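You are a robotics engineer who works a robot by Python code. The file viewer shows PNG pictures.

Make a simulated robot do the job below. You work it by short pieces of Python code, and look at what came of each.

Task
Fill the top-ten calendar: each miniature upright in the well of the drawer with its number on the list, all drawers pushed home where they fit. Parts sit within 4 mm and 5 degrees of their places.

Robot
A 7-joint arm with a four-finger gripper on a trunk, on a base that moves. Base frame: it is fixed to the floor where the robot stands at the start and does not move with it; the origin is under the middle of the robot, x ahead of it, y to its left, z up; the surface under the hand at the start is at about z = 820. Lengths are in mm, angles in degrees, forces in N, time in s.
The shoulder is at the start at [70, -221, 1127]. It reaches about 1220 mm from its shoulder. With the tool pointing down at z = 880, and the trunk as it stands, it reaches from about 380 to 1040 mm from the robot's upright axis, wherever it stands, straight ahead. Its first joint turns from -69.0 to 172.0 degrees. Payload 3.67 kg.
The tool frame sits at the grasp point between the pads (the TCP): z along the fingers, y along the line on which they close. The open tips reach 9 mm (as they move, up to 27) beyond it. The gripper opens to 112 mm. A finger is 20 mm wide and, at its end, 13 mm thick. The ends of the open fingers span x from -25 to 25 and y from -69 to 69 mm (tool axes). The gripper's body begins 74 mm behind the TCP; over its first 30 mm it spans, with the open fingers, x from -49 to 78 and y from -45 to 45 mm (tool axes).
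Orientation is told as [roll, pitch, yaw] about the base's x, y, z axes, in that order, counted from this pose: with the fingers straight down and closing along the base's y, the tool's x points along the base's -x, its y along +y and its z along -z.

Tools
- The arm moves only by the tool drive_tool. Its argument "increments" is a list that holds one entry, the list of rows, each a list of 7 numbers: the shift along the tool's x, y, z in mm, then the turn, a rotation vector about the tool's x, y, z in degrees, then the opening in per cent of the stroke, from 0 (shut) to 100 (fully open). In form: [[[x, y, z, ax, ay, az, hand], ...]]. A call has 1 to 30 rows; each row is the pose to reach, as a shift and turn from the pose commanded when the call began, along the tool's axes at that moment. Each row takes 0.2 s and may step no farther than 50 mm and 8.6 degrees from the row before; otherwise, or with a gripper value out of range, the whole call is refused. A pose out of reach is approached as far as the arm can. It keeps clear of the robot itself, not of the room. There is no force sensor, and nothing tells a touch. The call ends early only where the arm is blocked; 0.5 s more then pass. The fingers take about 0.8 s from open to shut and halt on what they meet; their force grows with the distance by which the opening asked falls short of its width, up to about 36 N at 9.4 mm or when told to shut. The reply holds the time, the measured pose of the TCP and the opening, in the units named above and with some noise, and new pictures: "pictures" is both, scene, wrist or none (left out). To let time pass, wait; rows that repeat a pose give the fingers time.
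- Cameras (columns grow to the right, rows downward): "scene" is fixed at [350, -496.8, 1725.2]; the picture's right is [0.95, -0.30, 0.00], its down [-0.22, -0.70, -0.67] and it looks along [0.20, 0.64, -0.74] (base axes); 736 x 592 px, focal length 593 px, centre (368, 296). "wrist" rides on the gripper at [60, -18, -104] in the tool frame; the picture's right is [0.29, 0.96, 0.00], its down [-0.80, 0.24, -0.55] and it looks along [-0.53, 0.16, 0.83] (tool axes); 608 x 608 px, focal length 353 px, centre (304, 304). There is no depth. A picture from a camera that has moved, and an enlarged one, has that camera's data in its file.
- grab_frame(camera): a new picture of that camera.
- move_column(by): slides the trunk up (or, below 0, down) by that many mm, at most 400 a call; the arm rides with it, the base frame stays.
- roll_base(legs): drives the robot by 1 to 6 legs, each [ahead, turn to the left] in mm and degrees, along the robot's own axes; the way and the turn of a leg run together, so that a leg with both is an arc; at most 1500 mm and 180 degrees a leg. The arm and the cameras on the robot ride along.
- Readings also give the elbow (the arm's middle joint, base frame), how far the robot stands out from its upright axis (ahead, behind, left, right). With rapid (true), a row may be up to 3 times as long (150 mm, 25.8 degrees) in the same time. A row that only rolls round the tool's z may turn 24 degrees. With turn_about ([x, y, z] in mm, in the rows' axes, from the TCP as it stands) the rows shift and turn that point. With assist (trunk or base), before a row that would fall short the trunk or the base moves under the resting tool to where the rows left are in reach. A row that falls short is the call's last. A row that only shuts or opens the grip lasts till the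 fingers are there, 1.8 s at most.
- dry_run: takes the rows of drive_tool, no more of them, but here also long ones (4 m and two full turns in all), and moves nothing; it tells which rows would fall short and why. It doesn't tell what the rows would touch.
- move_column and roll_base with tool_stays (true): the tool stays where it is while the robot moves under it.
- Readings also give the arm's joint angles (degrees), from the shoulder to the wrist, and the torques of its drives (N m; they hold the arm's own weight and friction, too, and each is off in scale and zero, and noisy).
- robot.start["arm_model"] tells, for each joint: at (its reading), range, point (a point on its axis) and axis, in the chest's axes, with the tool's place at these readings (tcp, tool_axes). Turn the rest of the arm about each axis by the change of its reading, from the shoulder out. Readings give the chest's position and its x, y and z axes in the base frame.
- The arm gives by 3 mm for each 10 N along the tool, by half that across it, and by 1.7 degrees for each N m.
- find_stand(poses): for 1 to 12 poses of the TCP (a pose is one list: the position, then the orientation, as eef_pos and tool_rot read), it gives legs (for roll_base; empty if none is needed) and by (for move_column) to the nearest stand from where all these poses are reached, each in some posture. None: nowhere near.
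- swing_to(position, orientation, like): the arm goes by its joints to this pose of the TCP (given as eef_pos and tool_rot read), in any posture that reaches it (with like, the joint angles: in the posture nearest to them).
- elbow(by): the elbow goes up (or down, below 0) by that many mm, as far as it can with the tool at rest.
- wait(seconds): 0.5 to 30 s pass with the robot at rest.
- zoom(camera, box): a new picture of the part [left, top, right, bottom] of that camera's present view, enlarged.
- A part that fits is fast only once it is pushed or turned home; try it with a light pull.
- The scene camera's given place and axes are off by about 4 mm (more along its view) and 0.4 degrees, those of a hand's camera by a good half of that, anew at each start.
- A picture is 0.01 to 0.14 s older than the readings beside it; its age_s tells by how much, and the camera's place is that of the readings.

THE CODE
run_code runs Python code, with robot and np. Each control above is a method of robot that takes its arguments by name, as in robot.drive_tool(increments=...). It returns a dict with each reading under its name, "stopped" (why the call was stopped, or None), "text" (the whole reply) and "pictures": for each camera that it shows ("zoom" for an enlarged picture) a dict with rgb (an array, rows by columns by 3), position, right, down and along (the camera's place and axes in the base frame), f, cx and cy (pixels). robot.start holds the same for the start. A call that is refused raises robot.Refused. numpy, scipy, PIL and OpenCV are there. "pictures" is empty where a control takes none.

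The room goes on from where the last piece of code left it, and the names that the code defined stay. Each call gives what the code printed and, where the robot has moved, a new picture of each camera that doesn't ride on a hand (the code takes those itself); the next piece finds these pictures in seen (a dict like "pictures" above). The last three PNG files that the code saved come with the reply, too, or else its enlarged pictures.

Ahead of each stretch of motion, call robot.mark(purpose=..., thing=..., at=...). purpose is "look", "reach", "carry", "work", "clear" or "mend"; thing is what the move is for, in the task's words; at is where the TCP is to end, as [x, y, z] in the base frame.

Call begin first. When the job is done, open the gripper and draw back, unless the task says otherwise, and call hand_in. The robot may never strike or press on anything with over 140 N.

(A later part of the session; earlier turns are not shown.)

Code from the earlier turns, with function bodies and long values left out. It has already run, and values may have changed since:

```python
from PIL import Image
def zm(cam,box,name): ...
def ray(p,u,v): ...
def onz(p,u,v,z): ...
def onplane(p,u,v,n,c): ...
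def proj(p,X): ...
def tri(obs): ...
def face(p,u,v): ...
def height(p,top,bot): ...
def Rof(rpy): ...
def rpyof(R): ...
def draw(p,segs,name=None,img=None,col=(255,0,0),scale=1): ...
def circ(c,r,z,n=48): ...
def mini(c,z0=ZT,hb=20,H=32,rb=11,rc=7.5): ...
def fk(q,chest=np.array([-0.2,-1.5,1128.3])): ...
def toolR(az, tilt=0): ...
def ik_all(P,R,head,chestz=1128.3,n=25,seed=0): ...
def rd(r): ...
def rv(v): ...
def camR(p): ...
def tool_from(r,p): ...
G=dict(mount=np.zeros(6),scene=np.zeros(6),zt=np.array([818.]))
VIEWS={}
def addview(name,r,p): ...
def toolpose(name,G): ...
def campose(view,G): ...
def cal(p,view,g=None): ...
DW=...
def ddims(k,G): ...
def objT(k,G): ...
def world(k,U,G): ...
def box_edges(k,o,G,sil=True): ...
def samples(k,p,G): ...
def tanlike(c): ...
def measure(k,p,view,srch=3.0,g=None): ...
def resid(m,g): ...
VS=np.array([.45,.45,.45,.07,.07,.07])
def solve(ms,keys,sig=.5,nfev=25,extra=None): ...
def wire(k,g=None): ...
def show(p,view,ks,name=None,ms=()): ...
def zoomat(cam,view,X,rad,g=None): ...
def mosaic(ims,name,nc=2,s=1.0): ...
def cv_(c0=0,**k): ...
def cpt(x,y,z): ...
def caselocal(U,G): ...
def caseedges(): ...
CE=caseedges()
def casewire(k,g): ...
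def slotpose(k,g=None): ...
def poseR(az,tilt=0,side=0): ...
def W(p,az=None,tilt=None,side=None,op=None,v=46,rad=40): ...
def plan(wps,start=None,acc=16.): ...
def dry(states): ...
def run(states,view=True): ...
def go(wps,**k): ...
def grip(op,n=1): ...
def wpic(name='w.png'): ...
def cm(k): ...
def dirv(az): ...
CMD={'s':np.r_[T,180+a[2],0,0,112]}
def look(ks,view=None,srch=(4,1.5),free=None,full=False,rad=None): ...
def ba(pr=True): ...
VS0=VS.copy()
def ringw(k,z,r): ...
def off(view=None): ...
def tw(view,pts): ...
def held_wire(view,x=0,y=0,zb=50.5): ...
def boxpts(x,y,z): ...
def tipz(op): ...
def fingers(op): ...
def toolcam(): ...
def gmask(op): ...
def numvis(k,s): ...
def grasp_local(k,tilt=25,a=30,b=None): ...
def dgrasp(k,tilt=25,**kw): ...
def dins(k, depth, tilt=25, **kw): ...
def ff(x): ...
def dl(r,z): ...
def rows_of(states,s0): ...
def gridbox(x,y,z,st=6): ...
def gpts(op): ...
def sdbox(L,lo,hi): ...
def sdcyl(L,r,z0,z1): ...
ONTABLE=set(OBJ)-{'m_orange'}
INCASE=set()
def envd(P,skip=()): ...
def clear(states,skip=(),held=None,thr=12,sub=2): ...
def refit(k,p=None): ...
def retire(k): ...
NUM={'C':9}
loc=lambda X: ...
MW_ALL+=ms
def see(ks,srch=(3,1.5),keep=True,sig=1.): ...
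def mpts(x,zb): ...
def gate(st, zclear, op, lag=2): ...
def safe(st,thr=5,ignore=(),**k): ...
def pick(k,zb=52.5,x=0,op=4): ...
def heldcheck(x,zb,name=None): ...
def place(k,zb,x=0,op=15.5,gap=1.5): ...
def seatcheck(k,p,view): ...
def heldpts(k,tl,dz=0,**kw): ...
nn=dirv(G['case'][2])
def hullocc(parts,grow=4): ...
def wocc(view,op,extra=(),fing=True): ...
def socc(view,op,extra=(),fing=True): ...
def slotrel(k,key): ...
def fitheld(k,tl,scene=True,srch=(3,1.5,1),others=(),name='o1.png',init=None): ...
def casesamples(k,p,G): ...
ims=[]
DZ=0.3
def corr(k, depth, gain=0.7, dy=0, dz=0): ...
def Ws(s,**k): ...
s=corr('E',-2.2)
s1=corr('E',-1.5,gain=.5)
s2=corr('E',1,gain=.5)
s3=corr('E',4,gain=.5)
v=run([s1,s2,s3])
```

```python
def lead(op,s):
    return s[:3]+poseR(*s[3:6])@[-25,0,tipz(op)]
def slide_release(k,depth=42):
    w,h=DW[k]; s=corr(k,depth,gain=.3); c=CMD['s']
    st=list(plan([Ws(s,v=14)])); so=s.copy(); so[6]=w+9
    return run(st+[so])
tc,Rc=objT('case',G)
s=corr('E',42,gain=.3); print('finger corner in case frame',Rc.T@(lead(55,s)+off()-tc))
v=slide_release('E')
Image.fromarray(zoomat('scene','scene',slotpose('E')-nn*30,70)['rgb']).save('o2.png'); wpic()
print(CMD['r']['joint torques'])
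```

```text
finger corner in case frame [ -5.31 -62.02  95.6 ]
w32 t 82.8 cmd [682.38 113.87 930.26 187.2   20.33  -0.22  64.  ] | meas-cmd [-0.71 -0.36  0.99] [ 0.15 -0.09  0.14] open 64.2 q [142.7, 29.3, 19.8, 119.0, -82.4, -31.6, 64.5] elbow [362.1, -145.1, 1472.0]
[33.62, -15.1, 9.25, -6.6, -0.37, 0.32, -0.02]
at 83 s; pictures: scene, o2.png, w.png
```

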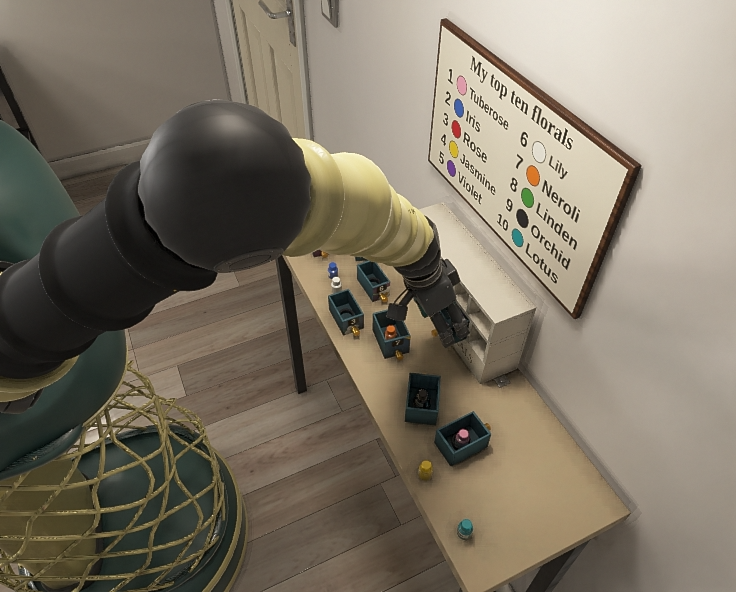

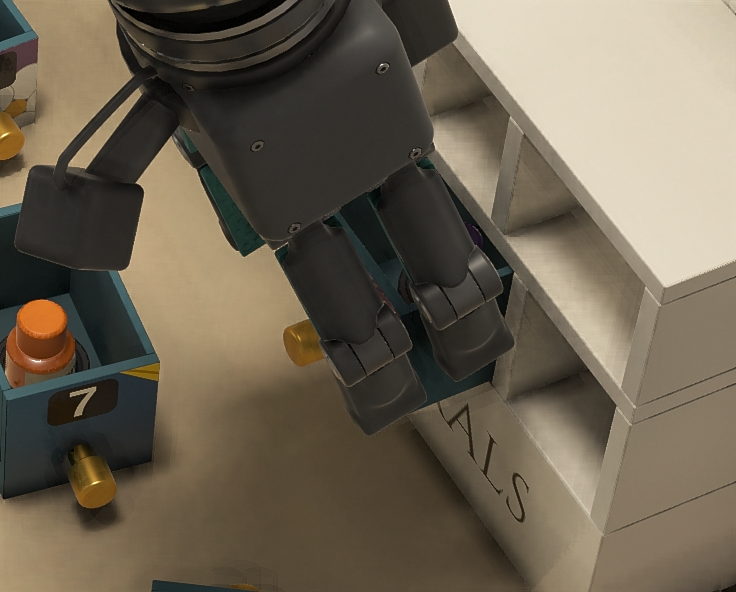

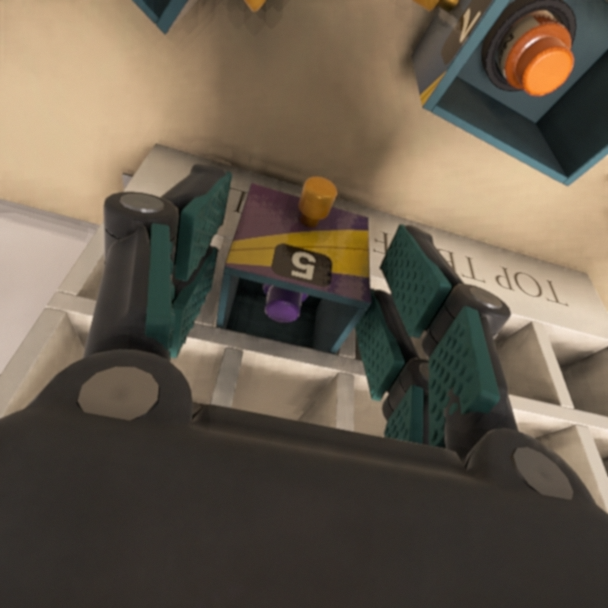

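```python
def leadstate(k,n_,hgt,tilt,op,f):
    # state with the leading finger corner n_ in front of/behind the face, hgt above the slot floor
    tc,Rc=objT('case',G); c=slotpose(k); floor=c[2]-(DW[k][1]+3)/2; az=G['case'][2]+180; az+=360*round((CMD['s'][3]-az)/360)
    P=c+Rc@[n_,0,0];P[2]=floor+hgt
    return np.r_[P-poseR(az,tilt)@[-25,0,tipz(6)]-f,az,tilt,0,op]
def push(k,tilt=None,over=1.0,back=-40):
    c=CMD['s']; tilt=c[4] if tilt is None else tilt; f=np.array([.2,1.0,0]); hg=37 if DW[k][1]>45 else 34
    a=leadstate(k,back,hg,tilt,c[6],f); b=a.copy(); b[6]=6; e_=leadstate(k,over,hg,tilt,6,f)
    st=list(plan([Ws(a,v=25)]))+[a,b]+list(plan([Ws(leadstate(k,-8,hg,tilt,6,f),v=16,rad=4),Ws(e_,v=5)],start=b))
    robot.mark(purpose='work',thing='drawer %s, pushed home'%NUM.get(k,k),at=list(e_[:3]))
    v=run(st); INCASE.add(k); print(CMD['r']['joint torques'])
    p=zoomat('scene','scene',slotpose(k),60); mosaic([p['rgb'],VIEWS[v]['p']['rgb']],'o2.png'); return v
v=push('E')
VS[:]=[1,1,1,.1,.1,.1]
pf=VIEWS[v]['p']
for s_ in (2,1):
    m=measure('case',pf,v,s_,occ=wocc(v,6)); solve([m],['v_'+v])
VS[:]=VS0
T,R=toolpose(v,G); print('corner',Rc.T@(T+R@[-25,0,tipz(6)]-tc),off())
```

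```text
w33 t 85.9 cmd [688.67 114.96 930.81 187.51  20.33   0.     6.  ] | meas-cmd [-0.39 -0.37 -0.44] [-0.1   0.25 -0.2 ] open 4.9 q [141.8, 29.4, 20.4, 117.9, -81.6, -32.2, 63.3] elbow [363.7, -146.5, 1468.0]
[35.83, -14.91, 10.32, -10.33, -1.28, 0.92, 0.04]
corner [  0.2  -62.46  95.26] [-0.52  0.45 -0.58]
at 86 s; pictures: scene, o2.png
```

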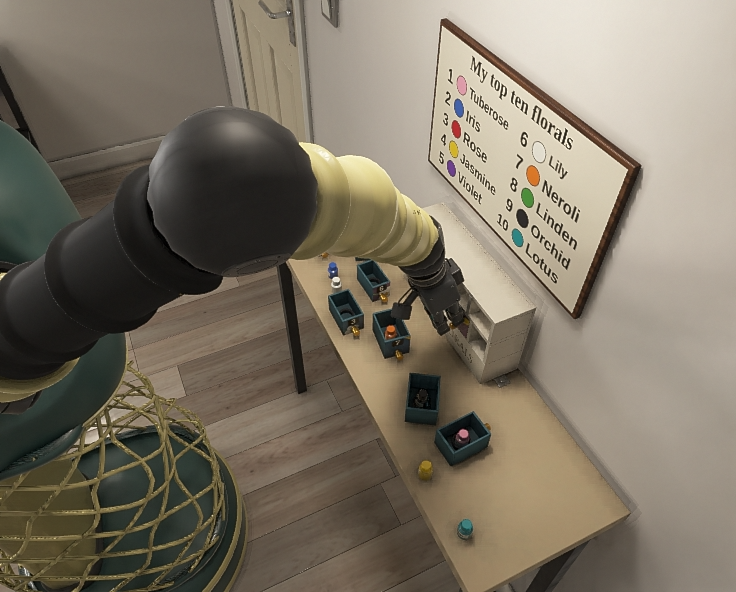

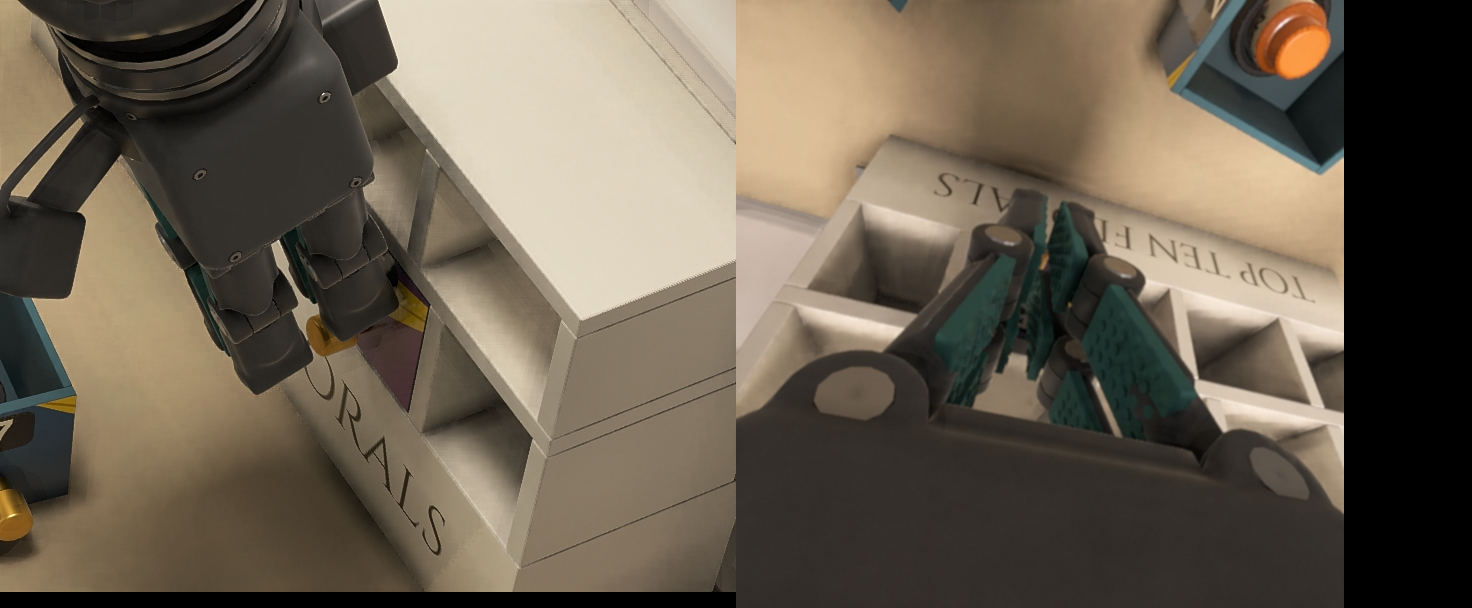

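```python
def gate_row(st,i,op):
    st=np.array(st); st[:,6]=CMD['s'][6]; st[min(i,len(st)-1):,6]=op; return st
def hover_mini(k,az,x,h=34,zb=52,side=0):
    b=cm(k); return b-poseR(az)@[x,0,zb]+[-.5,-.7,h]
c=CMD['s']; az=188.7; hv=hover_mini('m_teal',az,18.5)
print(clear(np.r_[hv-[0,0,34],az,0,0,28],thr=25))
wps=[W(c[:3]-nn*55+[0,0,12],rad=30),W(hv+[0,25,45],az=az,tilt=0,side=0,rad=35),W(hv+[0,0,22],rad=12,v=25),W(hv,v=16)]
st=safe(gate_row(plan(wps),4,28),ignore=('case','k_E'))
robot.mark(purpose='reach',thing='Lotus miniature (teal)',at=list(hv-[0,0,34]))
v=run(st); wpic()
ms=see(['m_teal','m_yellow','d_D'])
mosaic([show(VIEWS[v]['ps']['m_teal'],v,['m_teal'],ms=ms[:1]),zoomat('scene','scene',slotpose('E'),50)['rgb']],'o2.png')
```

```text
{'m_teal': (5.4, 0.0)}
12 rows; clear {'case': (8.5, 0.0)} 
w34 t 88.9 cmd [ 612.86 -205.51  905.3   188.7     0.      0.     28.  ] | meas-cmd [-1.86  0.25 -0.36] [-0.01 -0.09 -0.25] open 27.9 q [155.2, 57.3, 2.2, 109.1, -66.7, -58.0, 16.4] elbow [218.6, -347.8, 1369.7]
w34 [ 0.86  1.46 -0.19  0.05 -0.03  0.05] [('m_teal', 38, 0.14), ('m_yellow', 39, 0.15), ('d_D', 19, 0.09)]
offset [-1.    1.71 -0.55]
at 89 s; pictures: scene, w.png, o2.png
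```

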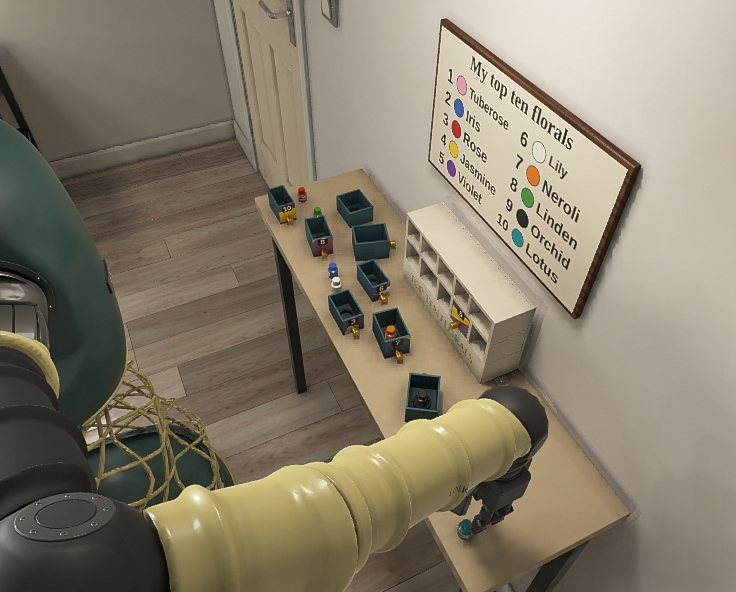

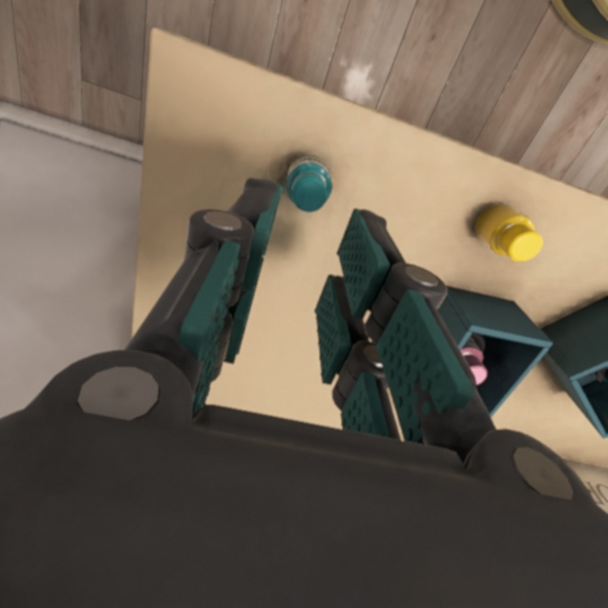

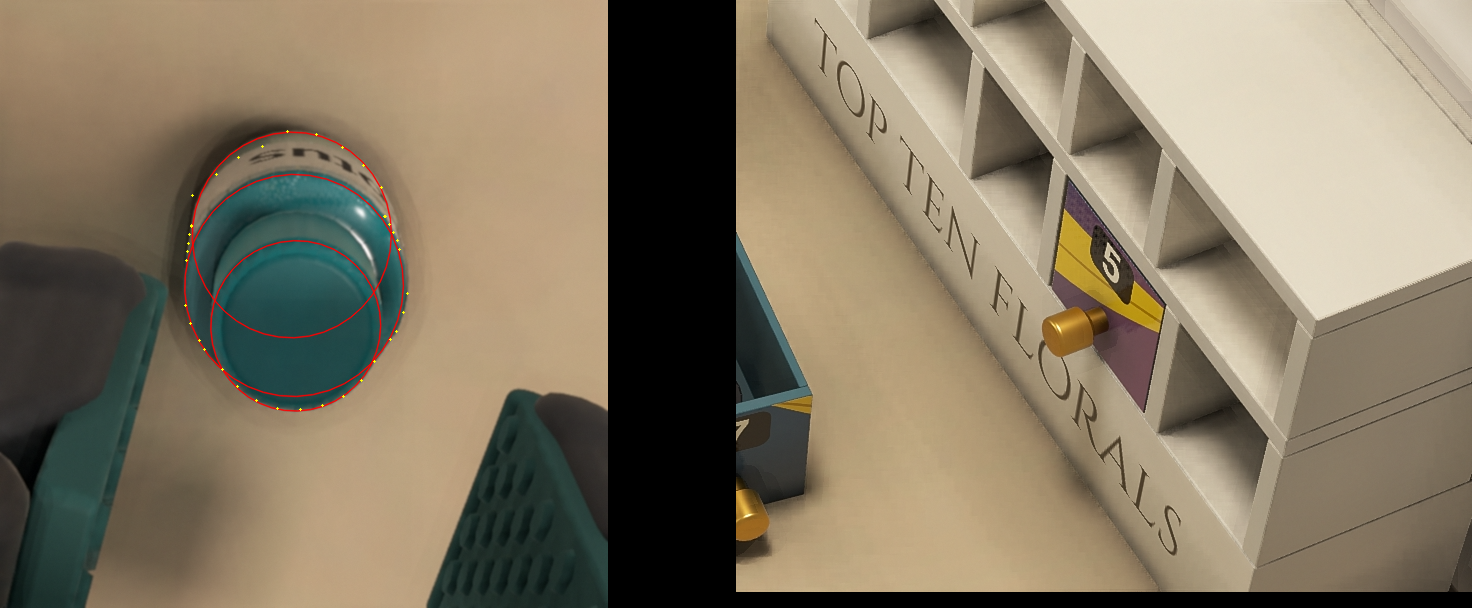

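```python
MW_ALL+=[m for vv in ('w29','w30','w31') for m in VIEWS[vv]['hm'] if m and m['k']=='case']
ba(); print(G['cdim'],off())
v=pick('m_teal',zb=51.5,x=18.5,op=9)
im=heldcheck(18.5,51.5,'o1.png')
Image.fromarray(zoomat('scene','scene',cm('m_teal')+[0,0,30],45)['rgb']).save('o2.png')
```

```text
scene [ 0.39  5.88 -1.35  0.08 -0.1  -0.11] [0.57 0.4  0.71 0.03 0.03 0.03]
mount [ 1.35  0.86 -1.04 -0.11  0.03 -0.04] [0.17 0.17 0.37 0.03 0.04 0.03]
zt [819.06] [0.43]
case [712.17 180.85   7.44] [0.18 0.19 0.03]
{'v_w29': [-0.2, 0.0, -0.4, 0.0, 0.0, 0.0], 'v_w3': [0.0, -0.1, -0.0, 0.0, -0.0, 0.0], 'v_w30': [-0.2, 0.0, -0.2, 0.0, -0.0, 0.0], 'v_w31': [0.1, 0.6, 0.6, 0.1, -0.0, 0.0], 'v_w34': [0.2, 0.2, -0.3, 0.0, -0.0, 0.0], 'v_w4': [-0.1, -1.1, 0.0, 0.0, -0.0, -0.1]}
[ 7.77  1.66 58.47 54.02  6.95 45.71  7.05 80.8 ] [-1.66  0.49 -0.65]
w35 t 90.4 cmd [ 614.53 -206.2   871.21  188.7     0.      0.      9.  ] | meas-cmd [-0.4  -0.51  2.01] [ 0.04 -0.   -0.2 ] open 16.0 q [151.5, 57.3, 2.8, 108.4, -67.8, -55.3, 16.8] elbow [232.4, -346.5, 1353.4]
at 90 s; pictures: scene, o1.png, o2.png
```

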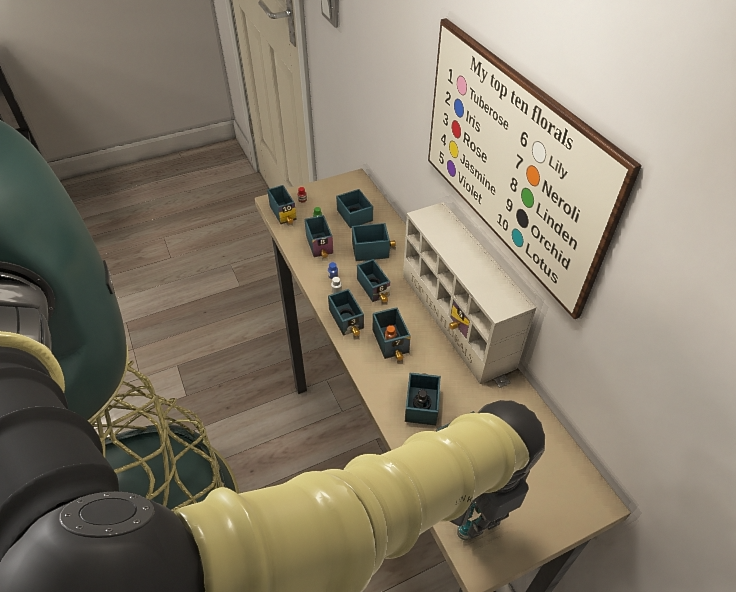

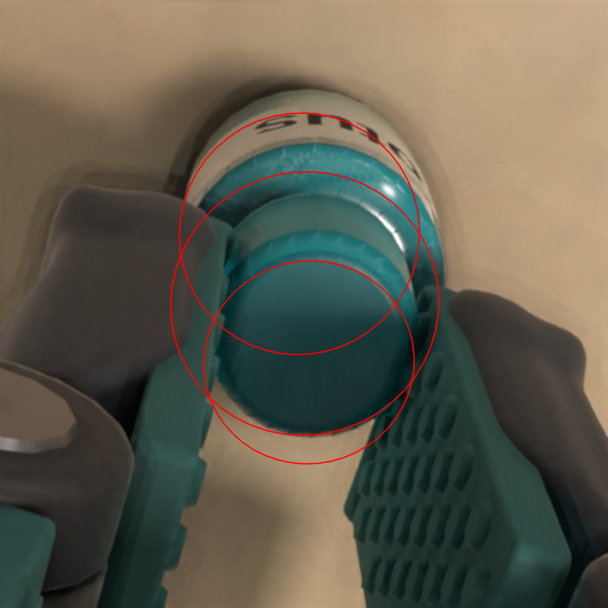

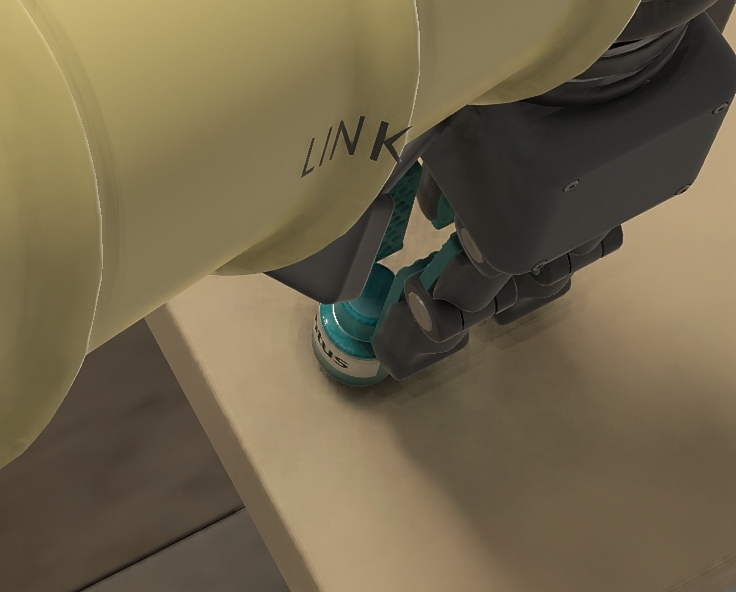

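```python
MH={}
def fitmini(k,others):
    v=CMD['view']; retire(k); ps={o:zoomat('wrist',v,objT(o,G)[0]+[0,0,20],40 if o[0]=='m' else 62) for o in others}; p=zoomat('wrist',v,cm(k)+[0,0,20],25)
    VS[:]=[.6,.6,.6,.1,.1,.1]
    try:
        for s in (2.5,1.2):
            m=measure(k,p,v,s); solve([m]+[measure(o,q,v,s) for o,q in ps.items()],[k,'v_'+v])
    finally: VS[:]=VS0
    T,R=toolpose(v,G); MH[k]=R.T@(cm(k)-T); print('in hand',MH[k],'view',G['v_'+v]); return show(p,v,[k],ms=[m])
im0=fitmini('m_teal',['m_yellow','d_D'])
x,y,zb=MH['m_teal']
d=cm('d_10'); az=G['d_10'][2]+270; c=CMD['s']; hv=d-poseR(az)@[x,y,0]+[-.8,-.8,51+6+zb]
print(clear(np.r_[hv[:2],d[2]+4+zb,az,0,0,24],thr=15))
wps=[W([c[0],c[1]+5,950],rad=40),W([570,250,965],rad=150),W(hv+[0,0,28],az=az,rad=25),W(hv,v=16)]
st=safe(plan(wps),held=(16,mpts(x,zb)),ignore=('held:table',))
robot.mark(purpose='carry',thing='Lotus miniature to the well of drawer 10',at=list(hv-[0,0,53]))
v=run(st); wpic()
ms=see(['d_10','m_red','m_green','d_8','d_A'])
mosaic([im0,draw(cal(VIEWS[v]['ps']['d_10'],v),held_wire(v,x,y,zb)+wire('d_10'))],'o2.png')
print({j:numvis(j,CMD['s']) for j in 'AB'})
```

```text
in hand [19.97 -0.03 53.79] view [ 0.36  0.22 -0.36 -0.   -0.02  0.02]
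{'m_red': (7.9, 0.0), 'd_10': (2.3, 0.0)}
23 rows; clear {'held:table': (7.9, 0.0), 'held:d_10': (7.9, 22.0)} 
w36 t 96.0 cmd [511.8  617.98 929.85 188.62   0.     0.     9.  ] | meas-cmd [-0.93 -2.91  0.75] [-0.04 -0.06 -0.13] open 16.0 q [132.2, -12.8, 50.6, 96.6, -39.4, -48.9, 69.5] elbow [407.7, 251.2, 1447.1]
w36 [-0.21  1.83  0.45 -0.02 -0.05  0.03] [('d_10', 46, 0.11), ('m_red', 14, 0.31), ('m_green', 39, 0.18), ('d_8', 31, 0.1), ('d_A', 22, 0.15)]
offset [-1.14 -1.07  1.2 ]
{'A': None, 'B': None}
at 96 s; pictures: scene, w.png, o2.png
```

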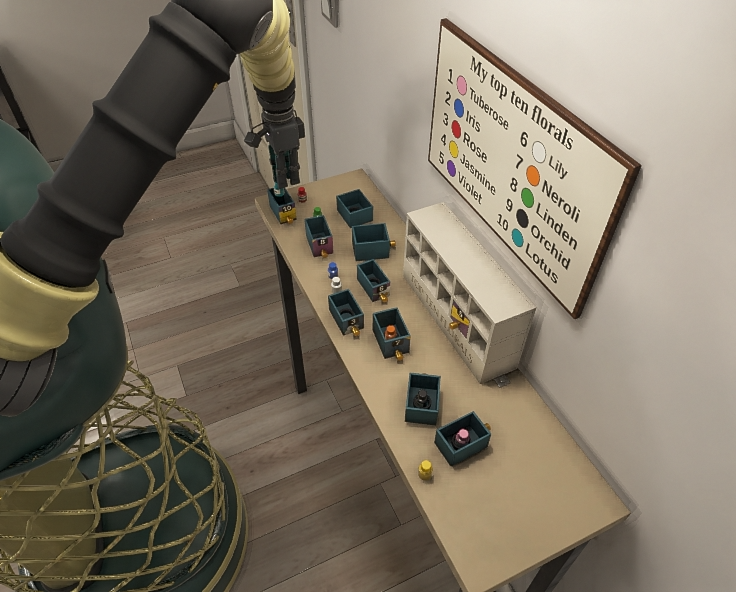

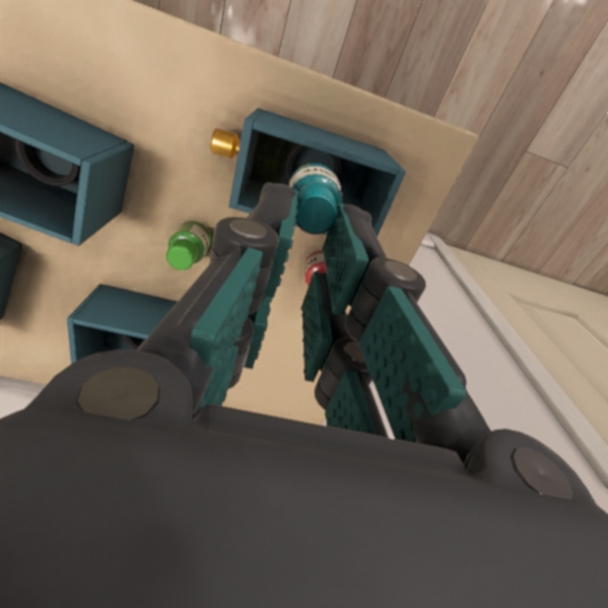

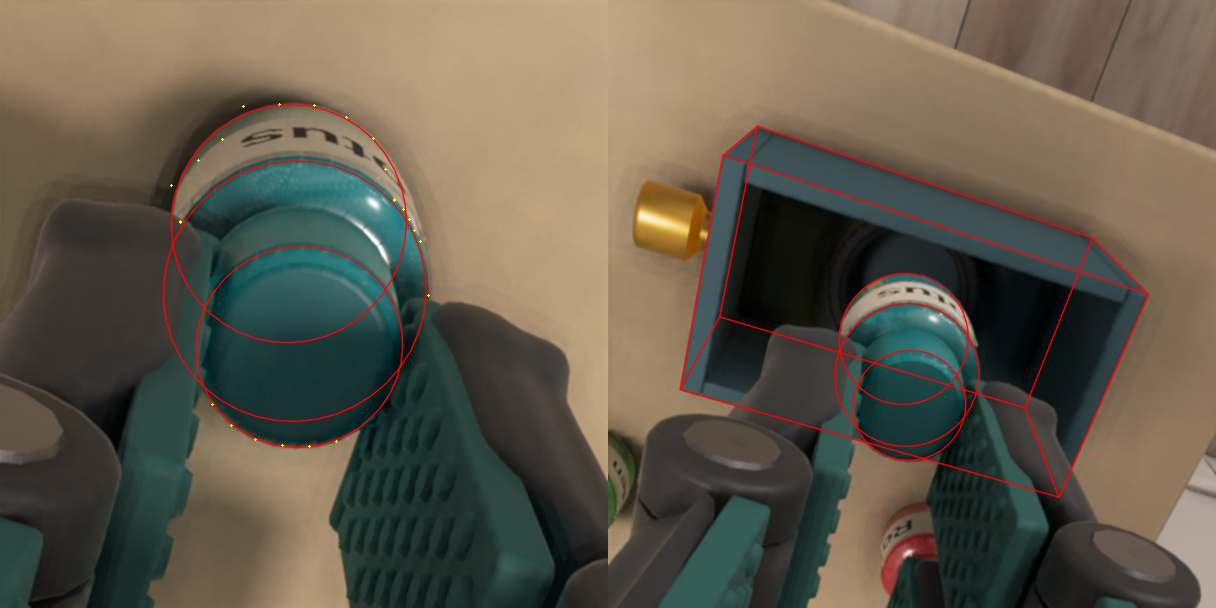

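```python
v=place('d_10',zb,x=19.6,op=23,gap=1.2)
ms=see(['d_10','m_green','d_8'],keep=False); T,R=toolpose(v,G); print('well in tool',R.T@(cm('d_10')-T))
Image.fromarray(zoomat('scene','scene',cm('d_10')+[0,0,40],50)['rgb']).save('o2.png')
```

```text
w37 t 98.0 cmd [513.38 619.77 875.85 188.62   0.     0.    23.  ] | meas-cmd [ 0.91 -0.28  0.04] [-0.05  0.01 -0.12] open 22.8 q [128.6, -15.4, 47.8, 95.7, -41.2, -45.3, 70.6] elbow [421.0, 270.3, 1416.7]
well in tool [21.72 -0.47 56.83]
w37 [-1.02  0.43  0.53 -0.03 -0.05  0.22] [('d_10', 42, 0.12), ('m_green', 33, 0.13), ('d_8', 22, 0.14)]
offset [-0.11  0.15  0.57]
well in tool [20.83 -0.93 57.35]
at 98 s; pictures: scene, o1.png, o2.png
```

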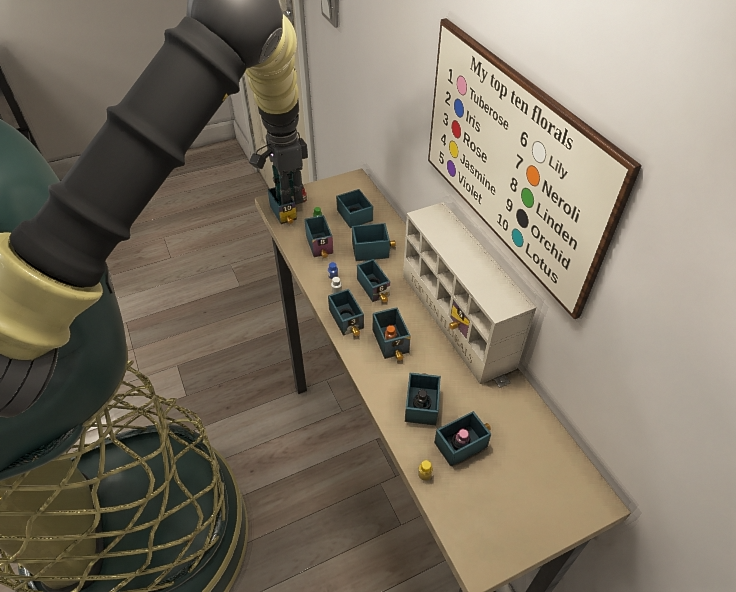

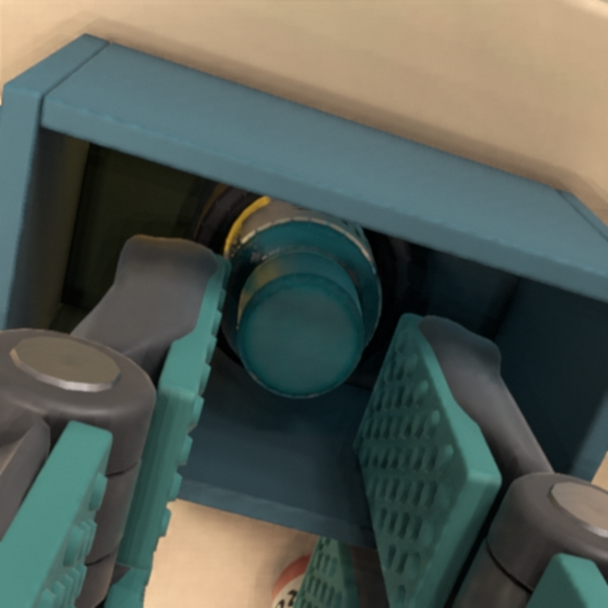

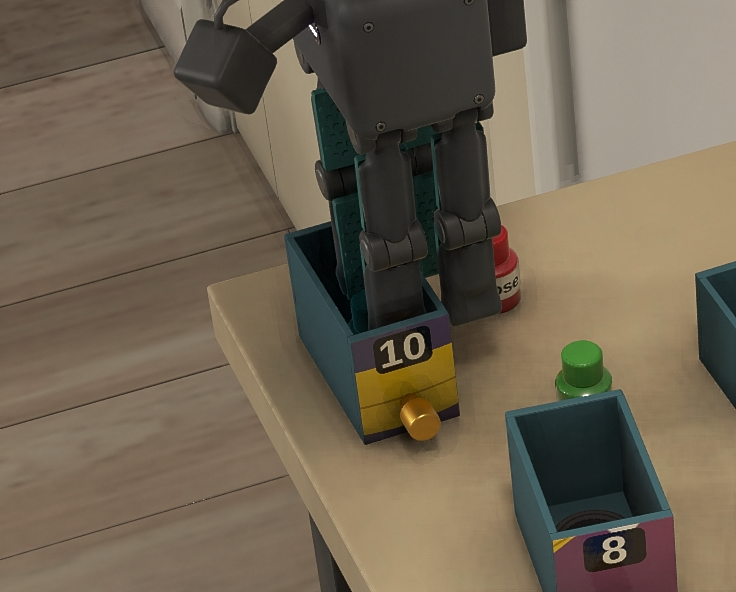

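```python
def near(az,ref=None):
    ref=CMD['s'][3] if ref is None else ref
    return az+360*round((ref-az)/360)
def take(k,tl,pre,az=None,zc=905,row=None,ignore=(),**kw):
    w=DW[k][0]; az=near(G['d_'+k][2]) if az is None else az; g=dgrasp(k,tl,**kw)-[0,.2,.2]
    wps=pre+[W(g+[0,0,60],az=az,tilt=tl,side=0,v=46,rad=20),W(g,v=16)]
    st=plan(wps); st=gate(st,zc,w+14) if row is None else gate_row(st,row,w+14)
    st=safe(st,ignore=('d_'+k,)+tuple(ignore)); cl=clear(st[-6:]); assert cl['d_'+k][0]>4,cl
    robot.mark(purpose='reach',thing='drawer %s'%NUM.get(k,k),at=list(g))
    s=st[-1].copy(); s[6]=w-7
    v=run(list(st)+[s]); ONTABLE.discard('d_'+k)
    assert abs(CMD['r']['gripper_width']-w)<2
    return v
c=CMD['s']
v=take('10',25,[W([c[0],c[1],908],v=18,rad=4),W([c[0],c[1],935],rad=15)],az=G['d_10'][2]+360)
wpic()
Image.fromarray(zoomat('scene','scene',cm('d_10')+[0,0,40],60)['rgb']).save('o2.png')
```

```text
19 rows; clear {'m_red': (9.0, 0.0), 'd_10': (0.7, 0.0)} 
w38 t 102.6 cmd [499.07 574.59 868.48 278.62  25.     0.    33.  ] | meas-cmd [ 2.4  -0.09  1.53] [-0.14  0.15 -0.26] open 40.1 q [114.5, 7.8, 58.3, 110.3, -70.8, -32.0, -5.1] elbow [514.0, 75.9, 1324.5]
at 103 s; pictures: scene, w.png, o2.png
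```

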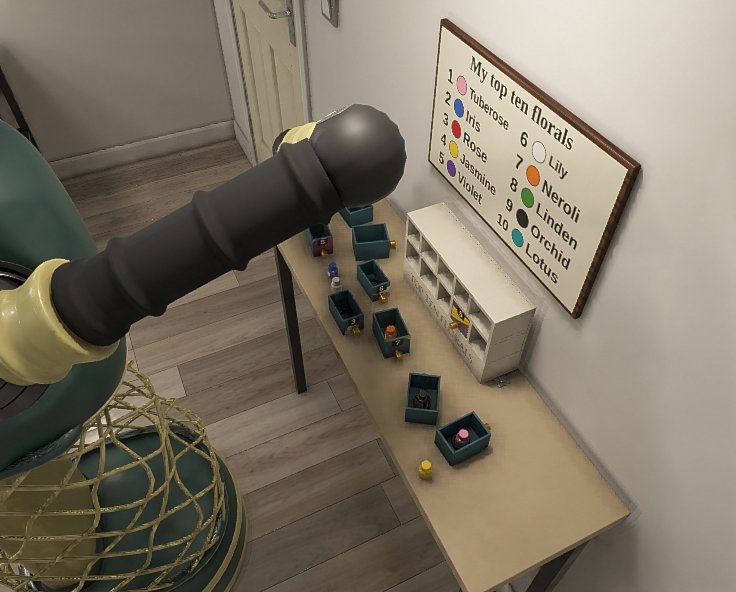

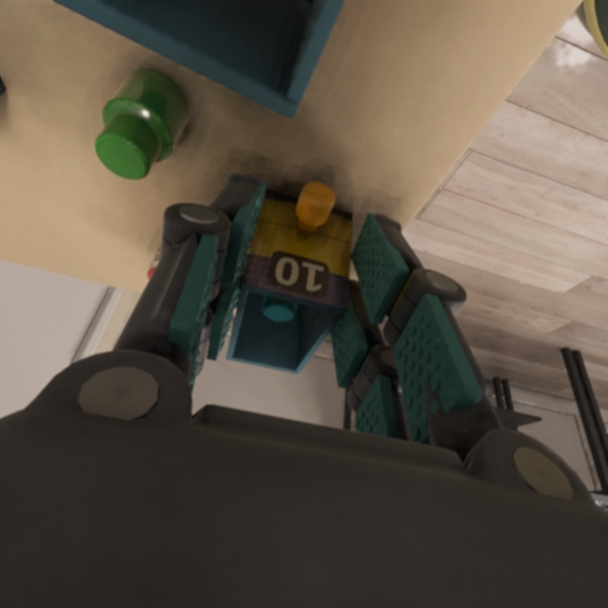

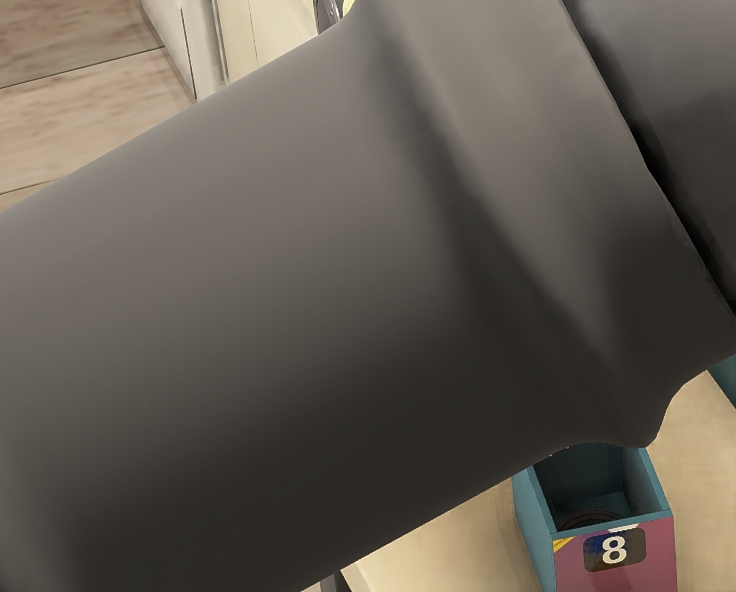

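```python
def carry(k,tl,mid=(),az=None,depth=-6,up=80,**kw):
    c=CMD['s']; nn=dirv(G['case'][2]); az=near(G['case'][2]+180) if az is None else az
    hv=dins(k,depth,tl,**kw)+[-.3,-.5,DZ+.3]; pre=hv-nn*55+[0,0,12 if DW[k][1]>45 else 0]
    wps=[W(c[:3]+[0,0,up],rad=35)]+list(mid)+[W(pre,az=az,rad=35),W(hv-nn*22,v=28,rad=12),W(hv,v=9)]
    st=safe(plan(wps),held=(DW[k][0],heldpts(k,tl,**kw)),ignore=('held:table',),thr=4)
    robot.mark(purpose='carry',thing='drawer %s to its slot'%NUM.get(k,k),at=list(dins(k,42,tl,**kw)))
    retire('d_'+k); return run(st)
v=carry('10',25,mid=[W([540,350,952],az=225,rad=100)])
rear,front,e=fitheld('10',25,others=['d_7','d_C']); wpic()
```

```text
18 rows; clear {'held:table': (9.0, 0.0), 'held:d_7': (9.6, 17.0), 'held:case': (6.4, 17.0)} 
w39 t 106.7 cmd [628.29 164.4  929.26 187.44  25.     0.    33.  ] | meas-cmd [ 0.12 -1.16 -0.94] [ 0.02  0.11 -0.01] open 40.1 q [143.8, 25.9, 22.0, 127.7, -101.2, -31.0, 88.9] elbow [360.7, -116.2, 1489.6]
rear [-5.09 -1.49 -1.72] front [-79.89  -1.74  -1.6 ] roll,pitch,yaw [-0.21  0.09  0.19] sd [0.3  0.3  0.23 0.22 0.34 0.36] 
n [(40, 0.04), (24, 0.02), (58, 0.08), (173, 0.23), (38, 0.34), None, (31, 0.08)] view [ 0.04 -0.02 -0.09  0.02  0.08 -0.01] hand [-17.58  -0.09  63.87]
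at 107 s; pictures: scene, o1.png, w.png
```

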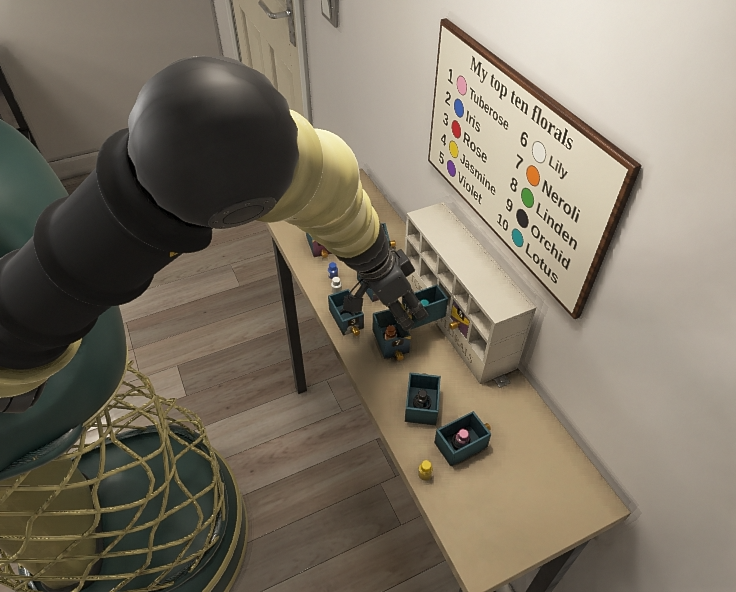

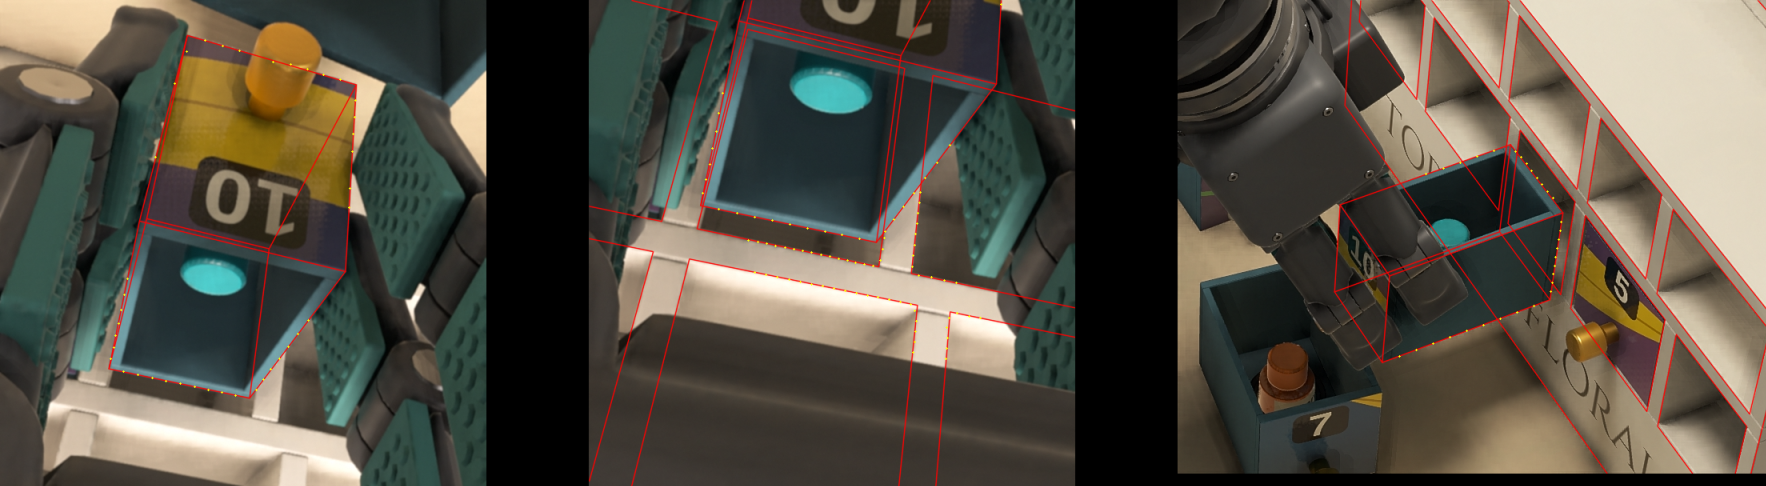

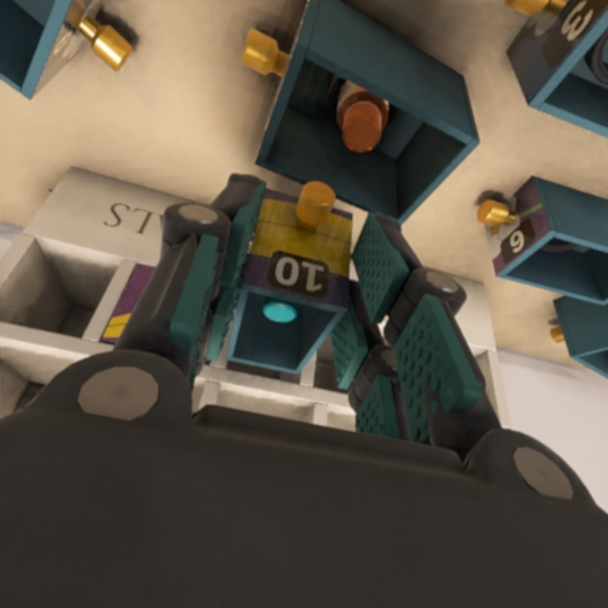

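```python
def closein(k,tl,depth=-1.8,others=(),**kw):
    s=corr(k,depth,gain=.5); print('step',s-CMD['s']); run(plan([Ws(s,v=4)])); return fitheld(k,tl,others=others,**kw)
def enter(k,tl,others=(),**kw):
    rear,_,_=slotrel(k,'d_%s@%s'%(k,CMD['view']))
    run([corr(k,min(rear[0]+.6,-1),gain=.3),corr(k,1,gain=.3),corr(k,4,gain=.3)]); r=fitheld(k,tl,others=others,**kw); print(CMD['r']['joint torques']); return r
rear,front,e=closein('10',25,others=['d_6'])
```

```text
step [ 3.04  1.99  1.96 -0.15  0.04  0.12  0.  ]
w40 t 107.4 cmd [631.33 166.38 931.22 187.29  25.04   0.12  33.  ] | meas-cmd [-0.99 -0.82 -0.59] [-0.09  0.18  0.13] open 40.1 q [143.9, 25.7, 22.2, 127.3, -100.2, -30.9, 88.1] elbow [358.6, -112.0, 1491.5]
rear [-2.71  0.82  0.18] front [-77.51   0.42   0.46] roll,pitch,yaw [0.04 0.22 0.3 ] sd [0.32 0.32 0.24 0.22 0.36 0.38] 
n [(41, 0.06), (24, 0.05), (54, 0.1), (198, 0.22), (12, 0.44), (31, 0.1)] view [ 0.14  0.1  -0.53  0.   -0.01 -0.06] hand [-17.57   0.1   63.79]
at 107 s; pictures: scene, o1.png
```

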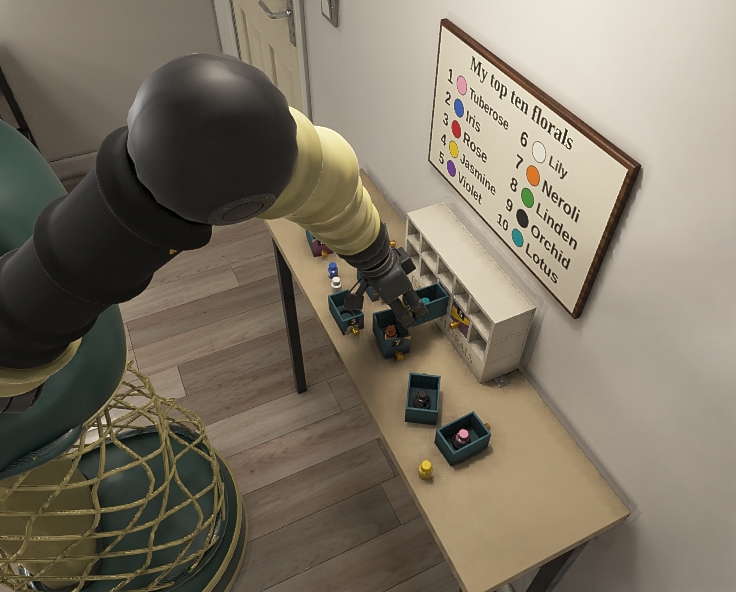

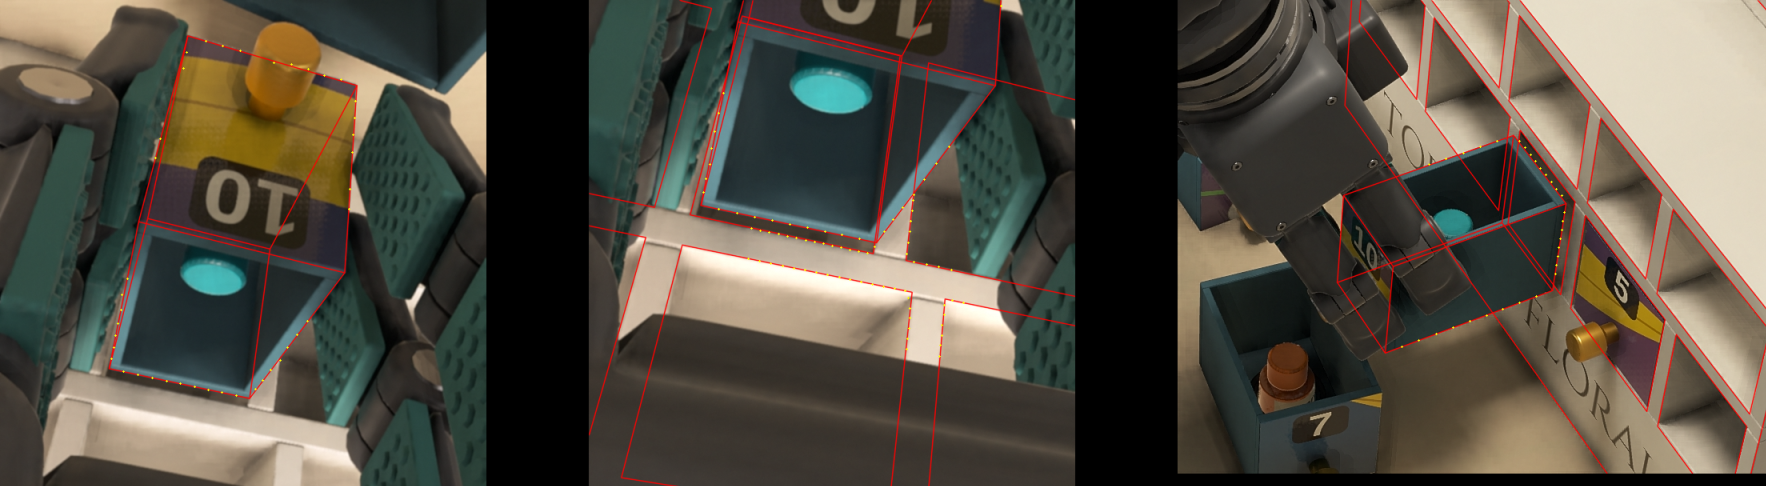

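```python
rear,front,e=enter('10',25,others=['d_6'])
```

```text
w41 t 108.3 cmd [638.04 166.57 931.25 187.21  25.11   0.1   33.  ] | meas-cmd [ 0.33 -0.66 -0.05] [-0.08  0.3   0.16] open 40.1 q [143.6, 25.4, 22.2, 126.4, -99.2, -30.7, 87.0] elbow [359.3, -109.7, 1490.5]
rear [3.79 0.71 0.37] front [-70.99   0.07   1.94] roll,pitch,yaw [0.06 1.2  0.49] sd [0.48 0.36 0.31 0.24 0.38 0.41] 
n [(40, 0.08), (24, 0.08), (38, 0.09), (204, 0.2), (11, 0.34), (14, 0.11)] view [-1.14  0.36  0.01  0.05 -0.02  0.  ] hand [-16.87   0.11  63.72]
[32.56, -10.95, 8.93, -6.07, -0.66, 0.05, -0.03]
at 108 s; pictures: scene, o1.png
```

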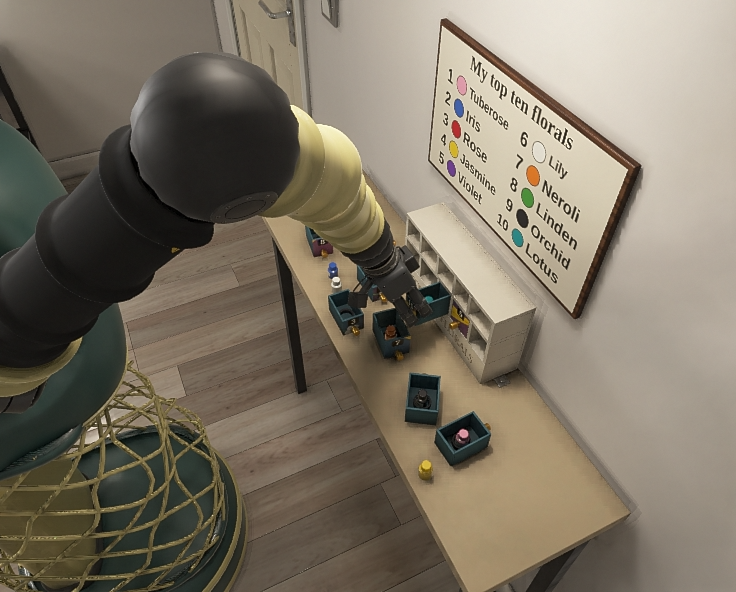

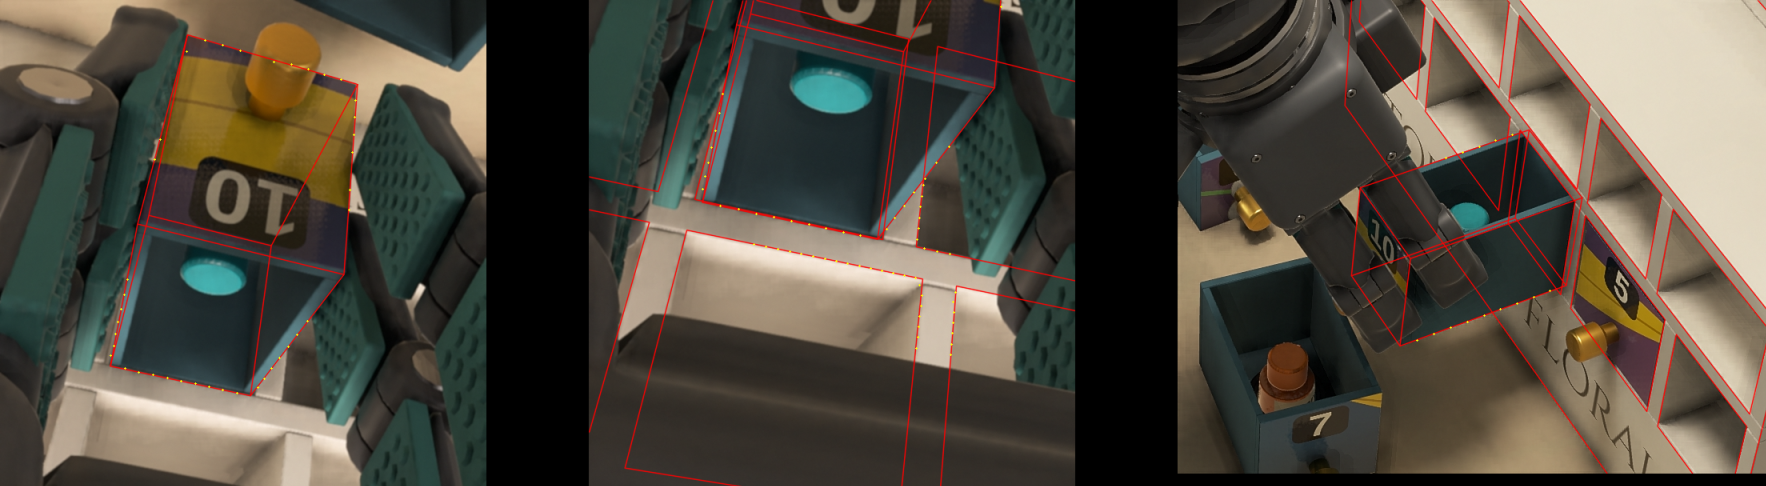

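```python
def finish(k,now,dy=0,dz=0,depth=42,tilt=None):
    c=CMD['s']; tc,Rc=objT('case',G); w=DW[k][0]
    s=c.copy(); s[:3]+=Rc@[depth-now,dy,dz]; so=s.copy(); so[6]=w+9
    print('corner',Rc.T@(lead(w,s)-tc), clear(so,skip=('case',)))
    v=run(list(plan([Ws(s,v=14)]))+[so])
    f=VIEWS[v]['T']-s[:3]; assert np.linalg.norm(f)<3.5,f
    Image.fromarray(VIEWS[v]['p']['rgb']).save('o1.png')
    return push(k,tilt=tilt)
v=finish('10',3.8,dy=-.4)
```

```text
corner [-3.19 -5.05 98.63] {}
w42 t 109.8 cmd [675.97 171.12 931.25 187.21  25.11   0.1   49.  ] | meas-cmd [ 1.14 -1.51  0.88] [-0.07  0.   -0.14] open 49.1 q [141.4, 24.7, 23.2, 121.2, -94.8, -30.6, 81.9] elbow [372.1, -105.0, 1478.2]
w43 t 112.6 cmd [680.24 170.66 927.93 187.44  25.11   0.     6.  ] | meas-cmd [ 0.45 -1.01  0.28] [-0.12 -0.08  0.2 ] open 6.8 q [141.0, 24.4, 22.7, 120.9, -95.4, -29.8, 81.8] elbow [376.8, -101.9, 1478.1]
[34.85, -9.67, 8.84, -6.8, -0.71, 0.06, -0.01]
at 113 s; pictures: scene, o1.png, o2.png
```

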